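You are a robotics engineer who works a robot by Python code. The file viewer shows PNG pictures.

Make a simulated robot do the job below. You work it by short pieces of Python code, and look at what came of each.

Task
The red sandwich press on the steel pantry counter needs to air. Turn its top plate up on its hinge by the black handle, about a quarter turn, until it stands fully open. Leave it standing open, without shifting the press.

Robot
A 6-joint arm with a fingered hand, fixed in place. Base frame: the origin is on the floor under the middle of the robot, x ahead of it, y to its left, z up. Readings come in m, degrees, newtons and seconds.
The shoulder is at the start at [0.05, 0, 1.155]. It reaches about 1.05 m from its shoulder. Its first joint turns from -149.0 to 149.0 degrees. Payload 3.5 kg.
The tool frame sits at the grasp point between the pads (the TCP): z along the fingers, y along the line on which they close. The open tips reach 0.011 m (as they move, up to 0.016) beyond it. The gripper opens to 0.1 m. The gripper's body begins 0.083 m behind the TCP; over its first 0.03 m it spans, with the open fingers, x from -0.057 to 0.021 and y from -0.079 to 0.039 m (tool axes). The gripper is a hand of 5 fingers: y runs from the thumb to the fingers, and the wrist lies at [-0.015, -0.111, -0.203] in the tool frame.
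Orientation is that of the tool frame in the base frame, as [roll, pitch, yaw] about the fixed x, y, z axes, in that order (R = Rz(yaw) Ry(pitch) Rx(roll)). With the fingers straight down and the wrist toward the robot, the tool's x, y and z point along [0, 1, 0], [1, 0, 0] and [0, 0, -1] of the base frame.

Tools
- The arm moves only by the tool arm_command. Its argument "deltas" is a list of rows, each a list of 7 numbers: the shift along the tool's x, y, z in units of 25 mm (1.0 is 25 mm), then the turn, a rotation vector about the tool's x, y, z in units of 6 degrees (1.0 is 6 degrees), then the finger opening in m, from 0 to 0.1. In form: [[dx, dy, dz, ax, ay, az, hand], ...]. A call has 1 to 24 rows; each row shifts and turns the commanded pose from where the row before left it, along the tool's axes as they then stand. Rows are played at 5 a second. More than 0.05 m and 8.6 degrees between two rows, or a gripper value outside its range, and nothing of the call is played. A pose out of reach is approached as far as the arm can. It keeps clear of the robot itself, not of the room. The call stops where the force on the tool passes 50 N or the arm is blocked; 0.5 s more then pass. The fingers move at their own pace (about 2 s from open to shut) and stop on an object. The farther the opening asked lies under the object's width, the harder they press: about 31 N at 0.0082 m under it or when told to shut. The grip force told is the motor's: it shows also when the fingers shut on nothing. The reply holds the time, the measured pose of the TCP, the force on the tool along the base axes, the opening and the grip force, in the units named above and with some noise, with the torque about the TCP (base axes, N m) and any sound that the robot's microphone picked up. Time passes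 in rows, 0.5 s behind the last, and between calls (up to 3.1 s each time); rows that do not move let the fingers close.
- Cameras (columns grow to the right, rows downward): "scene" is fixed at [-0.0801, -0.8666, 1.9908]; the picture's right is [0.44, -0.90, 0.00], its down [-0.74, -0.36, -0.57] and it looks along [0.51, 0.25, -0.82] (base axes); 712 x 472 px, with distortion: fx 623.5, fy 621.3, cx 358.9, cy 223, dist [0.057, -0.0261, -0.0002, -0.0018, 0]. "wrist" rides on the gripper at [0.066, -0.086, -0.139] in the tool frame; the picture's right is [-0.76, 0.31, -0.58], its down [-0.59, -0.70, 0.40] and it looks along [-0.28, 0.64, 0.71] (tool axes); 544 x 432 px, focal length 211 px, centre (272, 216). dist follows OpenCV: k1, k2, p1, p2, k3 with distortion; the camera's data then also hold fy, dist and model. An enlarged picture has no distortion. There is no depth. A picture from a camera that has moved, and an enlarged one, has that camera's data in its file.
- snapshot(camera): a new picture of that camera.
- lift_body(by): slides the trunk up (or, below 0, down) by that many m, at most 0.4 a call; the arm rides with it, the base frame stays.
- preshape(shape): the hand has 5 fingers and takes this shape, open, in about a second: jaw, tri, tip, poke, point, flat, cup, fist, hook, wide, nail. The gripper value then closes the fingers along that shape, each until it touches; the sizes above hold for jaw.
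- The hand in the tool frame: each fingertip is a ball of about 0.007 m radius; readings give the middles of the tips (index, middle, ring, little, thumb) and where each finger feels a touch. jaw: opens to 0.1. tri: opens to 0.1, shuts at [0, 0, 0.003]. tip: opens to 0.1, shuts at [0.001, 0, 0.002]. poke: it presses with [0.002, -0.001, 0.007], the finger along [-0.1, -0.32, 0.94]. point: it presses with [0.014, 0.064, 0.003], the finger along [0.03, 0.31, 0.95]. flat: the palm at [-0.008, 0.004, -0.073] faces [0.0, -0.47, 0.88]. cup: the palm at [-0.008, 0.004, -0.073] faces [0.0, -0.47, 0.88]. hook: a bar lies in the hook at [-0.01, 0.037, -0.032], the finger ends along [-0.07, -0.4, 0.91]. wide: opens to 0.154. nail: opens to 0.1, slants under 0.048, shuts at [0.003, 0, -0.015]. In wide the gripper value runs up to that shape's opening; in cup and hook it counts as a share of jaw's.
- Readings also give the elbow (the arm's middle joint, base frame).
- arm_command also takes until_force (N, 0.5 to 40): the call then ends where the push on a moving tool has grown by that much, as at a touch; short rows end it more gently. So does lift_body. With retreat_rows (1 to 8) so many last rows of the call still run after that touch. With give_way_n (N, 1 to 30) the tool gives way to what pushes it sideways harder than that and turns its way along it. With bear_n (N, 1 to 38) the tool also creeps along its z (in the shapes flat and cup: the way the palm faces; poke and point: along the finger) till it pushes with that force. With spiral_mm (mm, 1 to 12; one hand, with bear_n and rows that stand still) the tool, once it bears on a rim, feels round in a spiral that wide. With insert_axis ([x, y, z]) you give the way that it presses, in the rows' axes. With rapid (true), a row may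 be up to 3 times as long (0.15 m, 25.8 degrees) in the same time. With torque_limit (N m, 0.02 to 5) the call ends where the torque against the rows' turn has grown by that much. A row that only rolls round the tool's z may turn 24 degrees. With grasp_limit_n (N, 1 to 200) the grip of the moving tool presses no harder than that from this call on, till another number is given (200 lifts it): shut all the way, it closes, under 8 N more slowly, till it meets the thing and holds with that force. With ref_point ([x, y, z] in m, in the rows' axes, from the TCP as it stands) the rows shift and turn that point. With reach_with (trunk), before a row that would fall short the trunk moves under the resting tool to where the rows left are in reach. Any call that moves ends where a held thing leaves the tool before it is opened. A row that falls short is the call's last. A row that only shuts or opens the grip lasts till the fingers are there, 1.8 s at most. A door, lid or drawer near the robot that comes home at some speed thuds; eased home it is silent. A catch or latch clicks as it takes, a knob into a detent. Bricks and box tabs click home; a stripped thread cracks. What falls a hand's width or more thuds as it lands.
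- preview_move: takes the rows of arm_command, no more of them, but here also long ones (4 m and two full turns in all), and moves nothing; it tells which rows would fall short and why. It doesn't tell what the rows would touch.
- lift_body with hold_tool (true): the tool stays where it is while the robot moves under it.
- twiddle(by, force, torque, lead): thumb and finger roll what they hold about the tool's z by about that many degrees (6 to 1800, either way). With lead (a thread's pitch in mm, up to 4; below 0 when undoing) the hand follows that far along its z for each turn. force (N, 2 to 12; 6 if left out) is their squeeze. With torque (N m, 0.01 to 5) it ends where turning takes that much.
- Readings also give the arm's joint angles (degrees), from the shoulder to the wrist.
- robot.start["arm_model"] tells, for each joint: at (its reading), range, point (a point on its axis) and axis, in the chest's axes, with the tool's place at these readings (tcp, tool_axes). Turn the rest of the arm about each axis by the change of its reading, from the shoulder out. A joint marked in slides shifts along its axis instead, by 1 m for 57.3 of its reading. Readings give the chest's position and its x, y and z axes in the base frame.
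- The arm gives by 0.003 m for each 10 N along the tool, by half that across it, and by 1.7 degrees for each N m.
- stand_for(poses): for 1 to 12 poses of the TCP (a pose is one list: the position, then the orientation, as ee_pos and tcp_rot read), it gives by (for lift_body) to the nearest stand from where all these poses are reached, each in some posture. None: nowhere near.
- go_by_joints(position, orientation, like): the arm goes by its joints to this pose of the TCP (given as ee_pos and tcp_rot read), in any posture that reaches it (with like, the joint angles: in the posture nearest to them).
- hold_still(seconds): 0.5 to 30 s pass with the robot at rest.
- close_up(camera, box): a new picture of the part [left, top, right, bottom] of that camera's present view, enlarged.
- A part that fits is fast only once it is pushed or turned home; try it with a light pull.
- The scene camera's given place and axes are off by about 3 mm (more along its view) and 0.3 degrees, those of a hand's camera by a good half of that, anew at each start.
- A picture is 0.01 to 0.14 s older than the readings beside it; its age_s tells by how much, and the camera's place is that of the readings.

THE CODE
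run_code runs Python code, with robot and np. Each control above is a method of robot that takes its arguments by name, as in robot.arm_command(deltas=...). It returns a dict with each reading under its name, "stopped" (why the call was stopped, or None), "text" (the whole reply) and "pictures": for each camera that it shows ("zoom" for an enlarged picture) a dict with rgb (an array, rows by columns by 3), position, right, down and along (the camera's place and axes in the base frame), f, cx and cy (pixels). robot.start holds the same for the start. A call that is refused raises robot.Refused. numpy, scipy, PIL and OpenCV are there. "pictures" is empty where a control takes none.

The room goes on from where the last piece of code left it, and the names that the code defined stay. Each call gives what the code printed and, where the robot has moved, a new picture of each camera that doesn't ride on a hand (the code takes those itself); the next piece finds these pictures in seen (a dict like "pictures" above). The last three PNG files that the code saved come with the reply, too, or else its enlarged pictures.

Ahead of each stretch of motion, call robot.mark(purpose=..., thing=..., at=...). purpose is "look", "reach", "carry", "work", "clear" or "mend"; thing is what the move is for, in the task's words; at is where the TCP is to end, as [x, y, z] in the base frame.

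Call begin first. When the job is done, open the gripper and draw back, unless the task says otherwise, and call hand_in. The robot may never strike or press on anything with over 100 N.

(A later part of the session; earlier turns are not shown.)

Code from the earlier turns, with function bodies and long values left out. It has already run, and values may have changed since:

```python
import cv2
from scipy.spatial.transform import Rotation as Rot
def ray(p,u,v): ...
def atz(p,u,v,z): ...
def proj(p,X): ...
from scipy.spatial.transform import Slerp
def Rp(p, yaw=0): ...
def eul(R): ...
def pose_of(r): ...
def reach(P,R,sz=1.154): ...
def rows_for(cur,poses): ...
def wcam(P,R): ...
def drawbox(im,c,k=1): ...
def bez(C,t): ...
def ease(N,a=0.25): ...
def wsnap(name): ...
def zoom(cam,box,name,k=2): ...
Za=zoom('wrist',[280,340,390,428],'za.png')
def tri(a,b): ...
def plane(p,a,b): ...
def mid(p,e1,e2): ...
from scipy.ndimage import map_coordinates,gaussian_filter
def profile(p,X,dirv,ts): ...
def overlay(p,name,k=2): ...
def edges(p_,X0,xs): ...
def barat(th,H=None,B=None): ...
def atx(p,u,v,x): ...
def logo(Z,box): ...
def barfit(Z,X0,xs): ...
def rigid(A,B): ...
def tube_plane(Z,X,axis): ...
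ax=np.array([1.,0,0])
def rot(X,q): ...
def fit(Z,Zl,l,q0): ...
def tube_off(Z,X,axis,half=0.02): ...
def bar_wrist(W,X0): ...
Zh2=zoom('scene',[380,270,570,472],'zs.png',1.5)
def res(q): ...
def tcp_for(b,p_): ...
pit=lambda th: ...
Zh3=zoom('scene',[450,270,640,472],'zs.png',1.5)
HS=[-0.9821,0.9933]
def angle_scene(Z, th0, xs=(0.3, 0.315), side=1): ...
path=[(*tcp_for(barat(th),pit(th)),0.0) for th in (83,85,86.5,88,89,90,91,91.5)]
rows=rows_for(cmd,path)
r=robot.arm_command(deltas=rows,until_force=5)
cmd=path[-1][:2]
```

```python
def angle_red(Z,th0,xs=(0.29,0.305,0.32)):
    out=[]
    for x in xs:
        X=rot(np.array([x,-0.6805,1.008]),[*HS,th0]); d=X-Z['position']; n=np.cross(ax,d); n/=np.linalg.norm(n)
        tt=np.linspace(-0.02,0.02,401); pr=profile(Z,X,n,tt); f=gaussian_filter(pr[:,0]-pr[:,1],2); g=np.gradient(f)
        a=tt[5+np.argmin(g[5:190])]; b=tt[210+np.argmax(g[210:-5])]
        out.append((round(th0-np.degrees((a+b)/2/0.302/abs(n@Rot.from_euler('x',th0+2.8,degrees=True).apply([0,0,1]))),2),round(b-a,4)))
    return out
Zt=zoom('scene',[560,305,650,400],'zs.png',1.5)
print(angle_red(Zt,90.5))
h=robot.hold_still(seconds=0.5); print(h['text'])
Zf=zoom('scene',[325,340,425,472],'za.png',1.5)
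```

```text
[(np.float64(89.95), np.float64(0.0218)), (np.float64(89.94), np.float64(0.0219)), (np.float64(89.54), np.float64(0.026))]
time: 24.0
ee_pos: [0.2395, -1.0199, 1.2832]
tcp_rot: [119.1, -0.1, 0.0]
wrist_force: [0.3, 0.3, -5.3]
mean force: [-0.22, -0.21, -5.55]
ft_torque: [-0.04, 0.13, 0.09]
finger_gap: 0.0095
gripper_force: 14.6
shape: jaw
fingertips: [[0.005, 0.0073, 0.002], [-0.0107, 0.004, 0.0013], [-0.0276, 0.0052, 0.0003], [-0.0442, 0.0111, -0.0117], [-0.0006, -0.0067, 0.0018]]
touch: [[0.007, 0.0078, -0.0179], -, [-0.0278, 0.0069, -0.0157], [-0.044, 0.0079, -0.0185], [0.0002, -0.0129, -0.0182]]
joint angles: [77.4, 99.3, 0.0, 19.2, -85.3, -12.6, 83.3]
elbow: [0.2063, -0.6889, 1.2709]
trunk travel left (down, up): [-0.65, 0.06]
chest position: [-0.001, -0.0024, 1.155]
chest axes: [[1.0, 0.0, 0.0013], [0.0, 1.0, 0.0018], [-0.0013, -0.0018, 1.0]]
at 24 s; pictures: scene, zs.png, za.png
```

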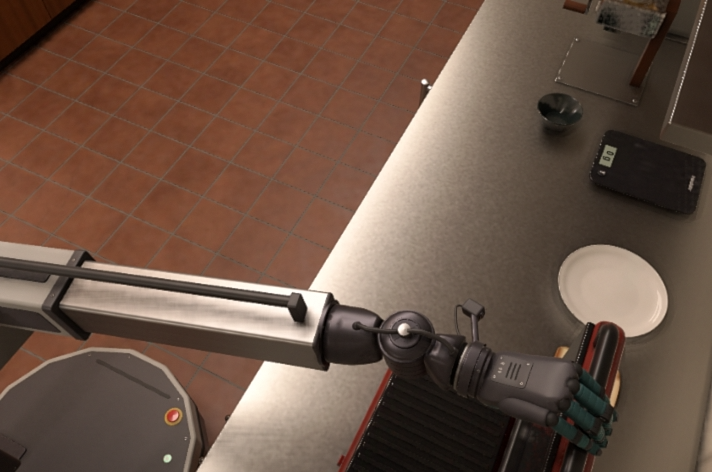

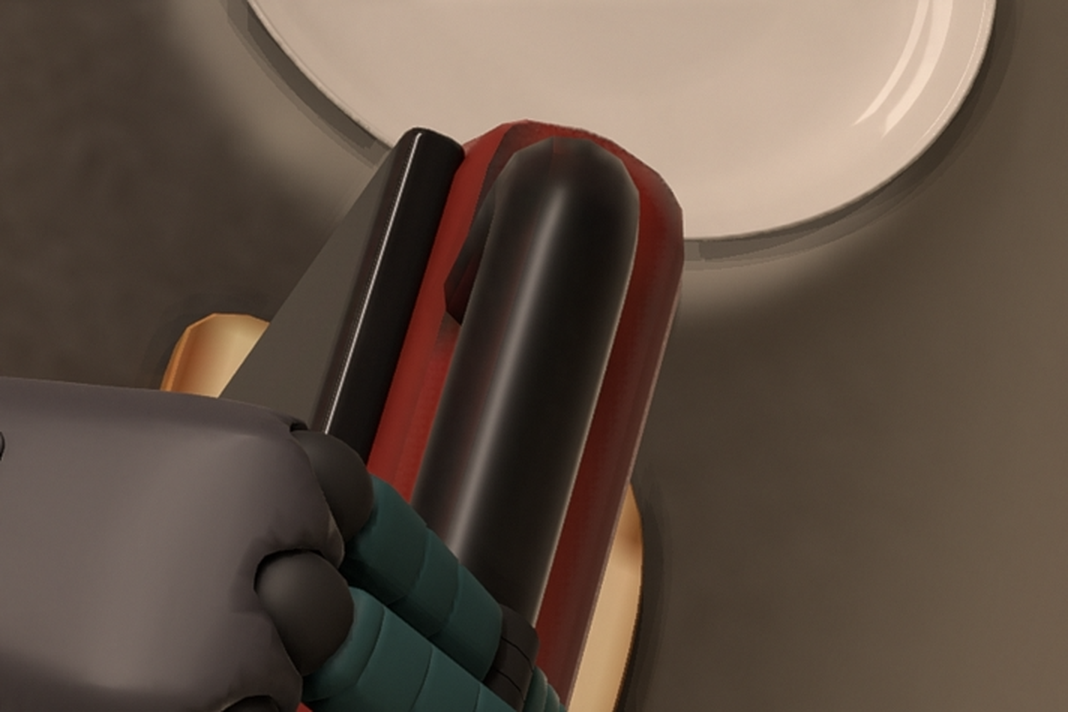

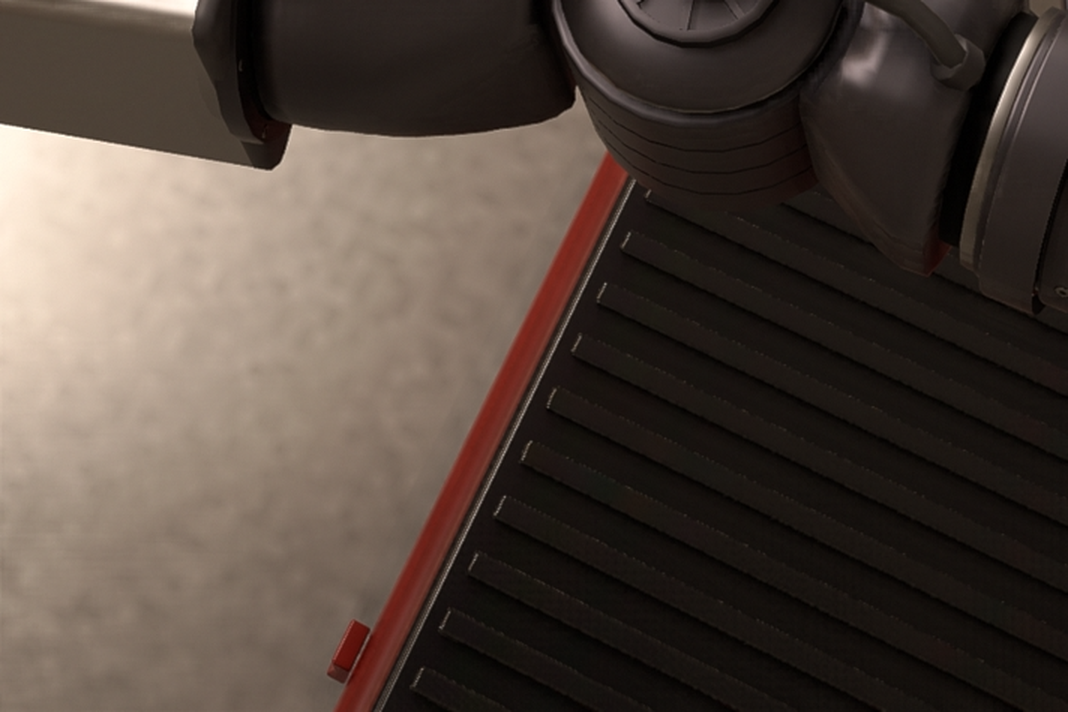

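```python
robot.mark(purpose='work',thing='top plate of the sandwich press, eased back onto its stop',at=h['ee_pos'])
r=robot.arm_command(deltas=[[0,0,0,0,0,0,g] for g in (0.014,0.018,0.022,0.026,0.030,0.034,0.038,0.042,0.046)]); print(r['text'])
W8=wsnap('w1.png')
Zt=zoom('scene',[540,290,700,472],'zs.png',1.5)
```

```text
time: 27.9
ee_pos: [0.2391, -1.0176, 1.2847]
tcp_rot: [119.1, -0.1, 0.1]
wrist_force: [0.3, 0.3, 0.3]
mean force: [-0.04, -0.48, -0.26]
ft_torque: [-0.01, -0.03, 0.01]
finger_gap: 0.0447
gripper_force: 0.1
shape: jaw
fingertips: [[0.0061, 0.0295, 0.0038], [-0.0105, 0.03, 0.0042], [-0.0279, 0.0298, -0.0008], [-0.0414, 0.0315, -0.0133], [-0.0003, -0.0313, 0.0029]]
joint angles: [77.4, 99.3, 0.0, 19.2, -84.7, -12.6, 82.8]
elbow: [0.2062, -0.6893, 1.2728]
joints allow a turn about the tool's z of: [0.0, 0.0]
trunk travel left (down, up): [-0.65, 0.06]
chest position: [-0.0022, -0.0017, 1.1548]
chest axes: [[1.0, 0.0, 0.0015], [0.0, 1.0, 0.0012], [-0.0015, -0.0012, 1.0]]
at 28 s; pictures: scene, w1.png, zs.png
```

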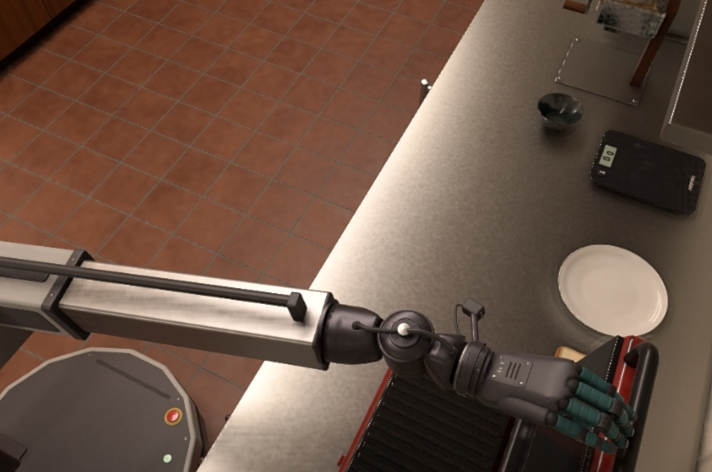

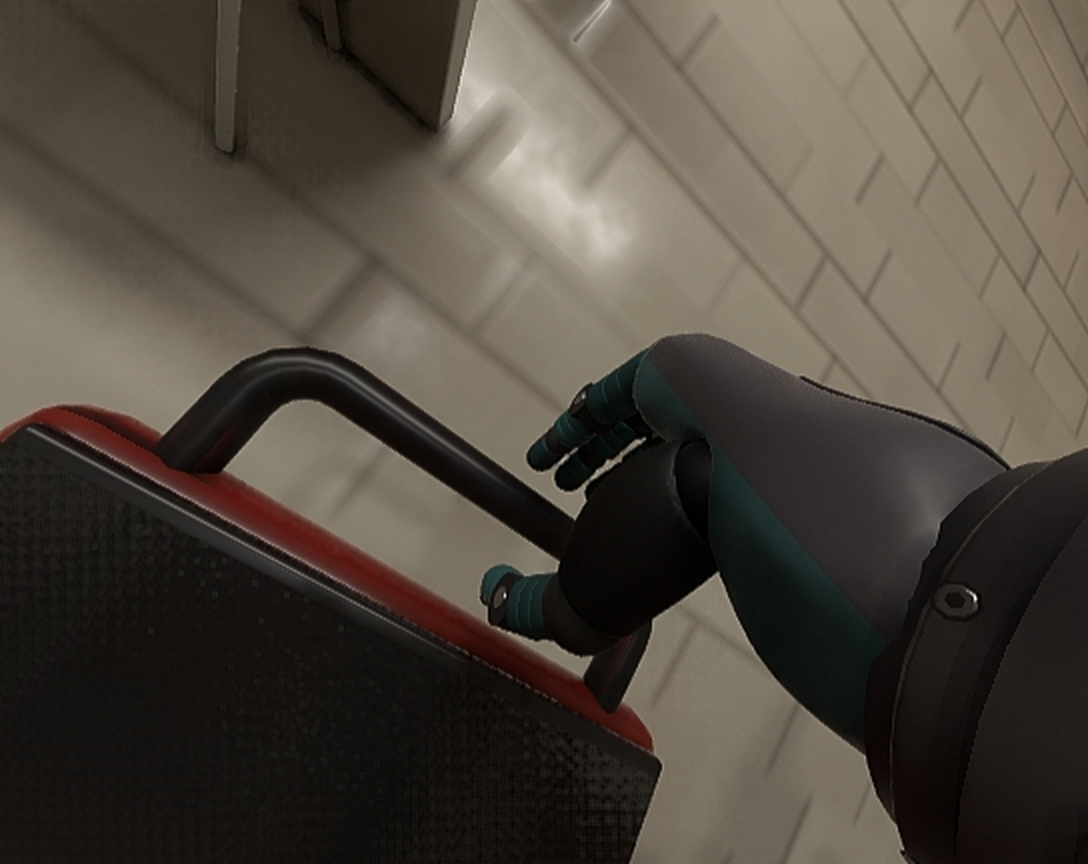

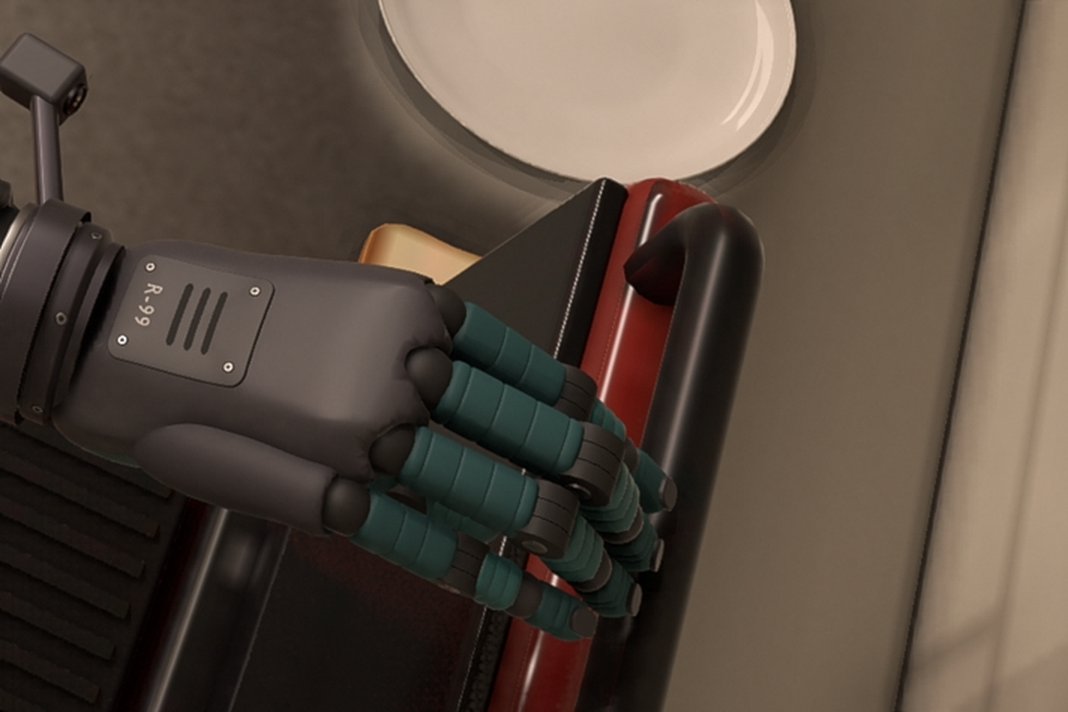

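```python
def angle_back(Z,th0,xs=(0.29,0.305,0.32)):
    out=[]
    for x in xs:
        X=rot(np.array([x,-0.6805,1.008]),[*HS,th0]); d=X-Z['position']; n=np.cross(ax,d); n/=np.linalg.norm(n)
        tt=np.linspace(-0.035,0.0,351); g=np.gradient(gaussian_filter(profile(Z,X,n,tt).sum(1),2)); e=tt[5+np.argmin(g[5:-5])]+0.0105
        out.append(round(th0-np.degrees(e/0.302/abs(n@Rot.from_euler('x',th0+2.8,degrees=True).apply([0,0,1]))),2))
    return out
print(angle_back(Zt,99))
Zt2=robot.close_up(camera='scene',box=[540,290,700,472])['pictures']['zoom']; print(angle_back(Zt2,99))
Pc,Rc=np.array(r['ee_pos']),Rp(29)
PE=np.array([0.30,-0.74,1.31]); RE=Rp(38,4); sl=Slerp([0,1],Rot.concatenate([Rc,RE]))
path=[(bez([Pc,Pc+[0,0.08,0.03],[0.26,-0.84,1.32],PE],t),sl(min(t,1)),0.046+0.054*np.clip((t-.15)/.7,0,1)) for t in ease(11,0.3)]
rows=rows_for((Pc,Rc),path); print([round(reach(P,R)[0],3) for P,R,g in path]); print(robot.preview_move(deltas=rows)['text'])
```

```text
[np.float64(99.46), np.float64(99.46), np.float64(99.44)]
[np.float64(99.44), np.float64(99.44), np.float64(99.42)]
[np.float64(0.809), np.float64(0.793), np.float64(0.77), np.float64(0.744), np.float64(0.717), np.float64(0.69), np.float64(0.664), np.float64(0.637), np.float64(0.614), np.float64(0.598), np.float64(0.591)]
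every row is in reach
fingertips at the last pose, as now bent (base frame): [[0.308, -0.761, 1.332], [0.291, -0.762, 1.332], [0.275, -0.76, 1.334], [0.259, -0.753, 1.343], [0.299, -0.723, 1.284]]
at 28 s; pictures: scene, 080_zoom.png
```

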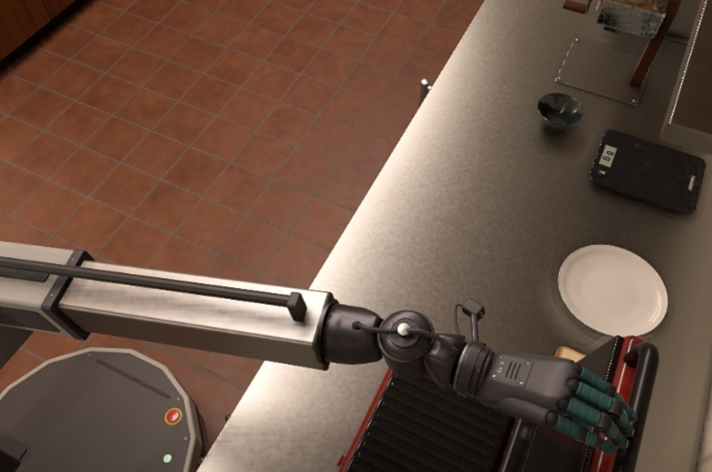

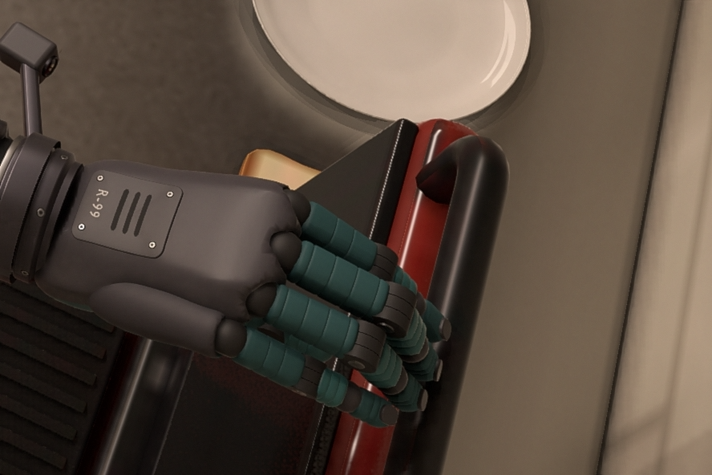

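```python
robot.mark(purpose='clear',thing='black handle of the sandwich press',at=PE.tolist())
r=robot.arm_command(deltas=rows); print(r['text'])
W9=wsnap('w1.png')
Zt3=zoom('scene',[540,290,700,472],'zs.png',1.2); print(angle_back(Zt3,99))
# base position check: front edge of the base now vs. before, in wrist and scene pictures
Zf2=zoom('scene',[325,340,425,472],'za.png',1.2)
a=cv2.cvtColor(Zf['rgb'],cv2.COLOR_RGB2GRAY).astype(np.float32)[260:470,190:500];b=cv2.cvtColor(Zf2['rgb'],cv2.COLOR_RGB2GRAY).astype(np.float32)[260:470,190:500]
print('shift px',cv2.phaseCorrelate(a,b))
print('switch now',atz(Zf2,347/1.5,650/1.5,0.945),'at start',atz(Za,365/2,600/2,0.945),'at 55deg',atz(Zh2,60/1.5,670/1.5,0.945))
```

```text
time: 30.6
ee_pos: [0.3005, -0.7397, 1.3106]
tcp_rot: [127.9, 0.0, 4.1]
wrist_force: [-0.3, -0.8, -0.3]
ft_torque: [0.01, 0.01, -0.04]
finger_gap: 0.0999
gripper_force: 0.1
shape: jaw
fingertips: [[0.0063, 0.0542, -0.0002], [-0.011, 0.0568, 0.004], [-0.0284, 0.057, -0.0008], [-0.0435, 0.0525, -0.0205], [0.0, -0.0573, 0.0027]]
joint angles: [66.7, 109.0, 0.0, 6.3, -45.5, -27.4, 42.3]
elbow: [0.2314, -0.425, 1.3129]
joints allow a turn about the tool's z of: [150.0, -10.0]
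trunk travel left (down, up): [-0.65, 0.06]
chest position: [-0.0002, -0.0008, 1.1548]
chest axes: [[1.0, 0.0, 0.0014], [0.0, 1.0, 0.0006], [-0.0014, -0.0006, 1.0]]
[np.float64(99.46), np.float64(99.44), np.float64(99.42)]
shift px ((-0.012929840849125185, -0.029847632990353645), 0.891255486453021)
switch now [ 0.137  -0.7272  0.945 ] at start [ 0.1429 -0.7273  0.945 ] at 55deg [ 0.1377 -0.727   0.945 ]
at 31 s; pictures: scene, w1.png, zs.png, za.png
```

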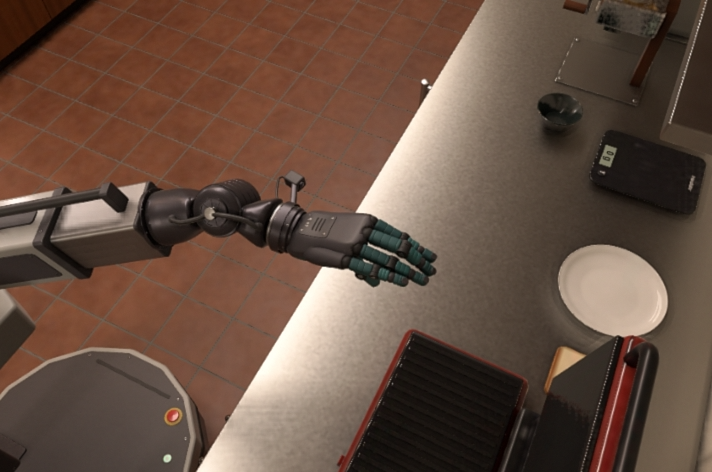

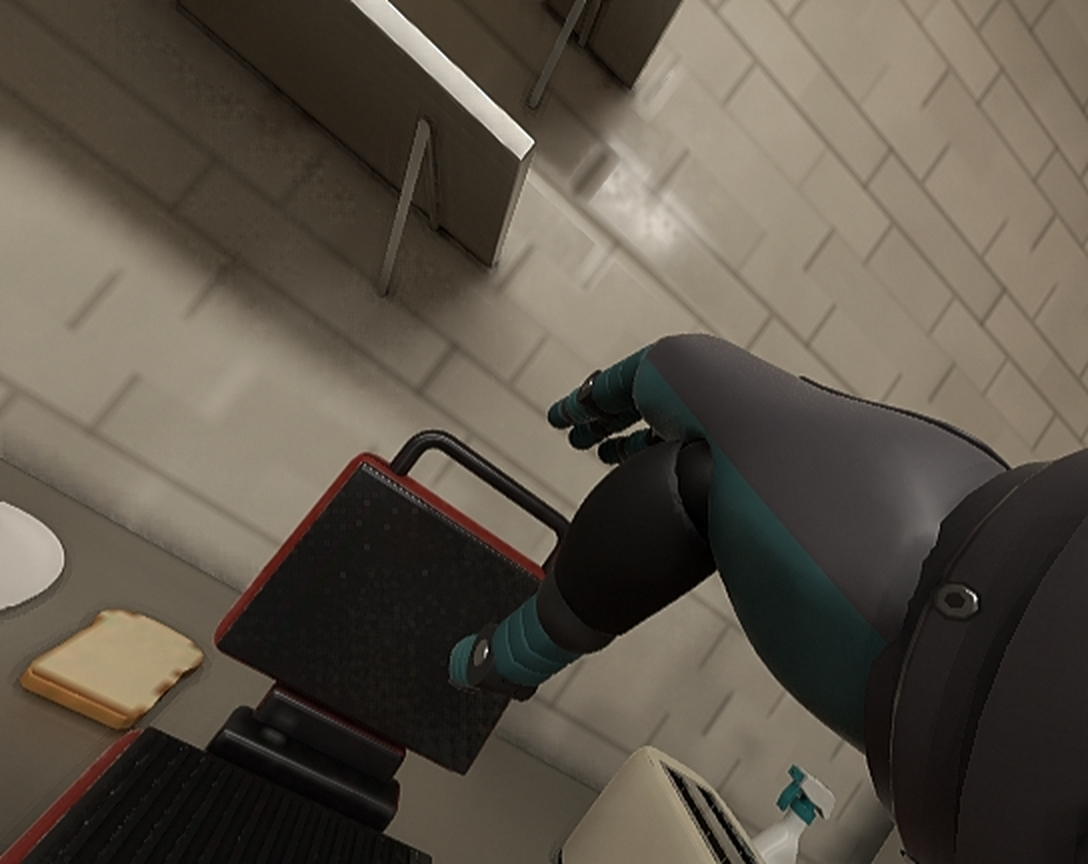

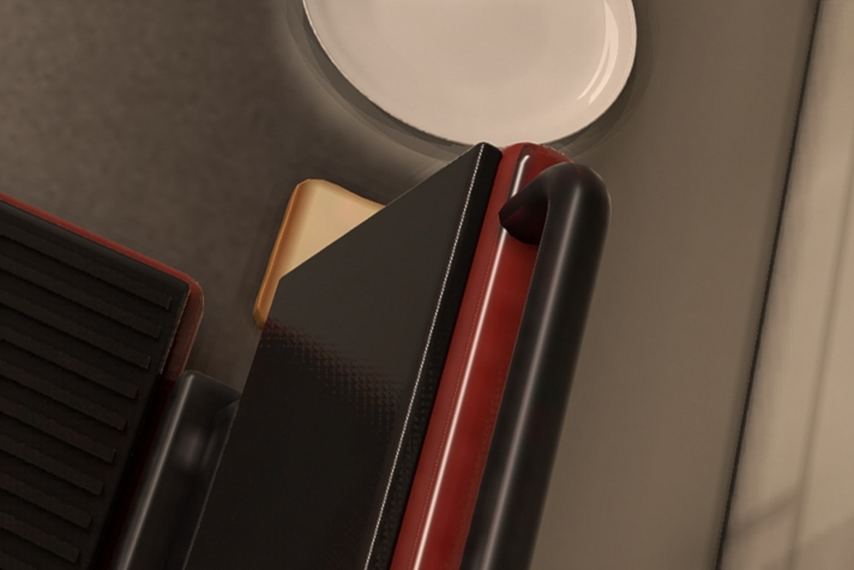

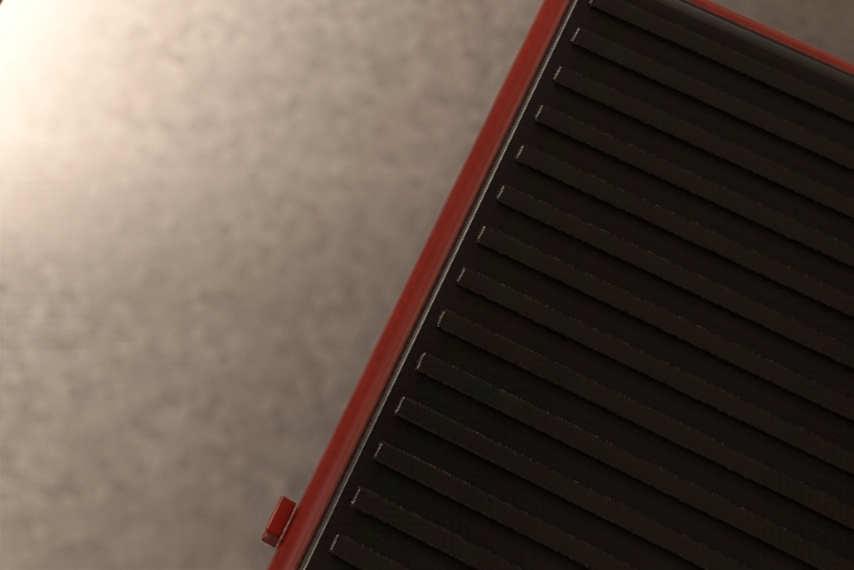

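Request:
hand_in()

```text
Handed in.
```

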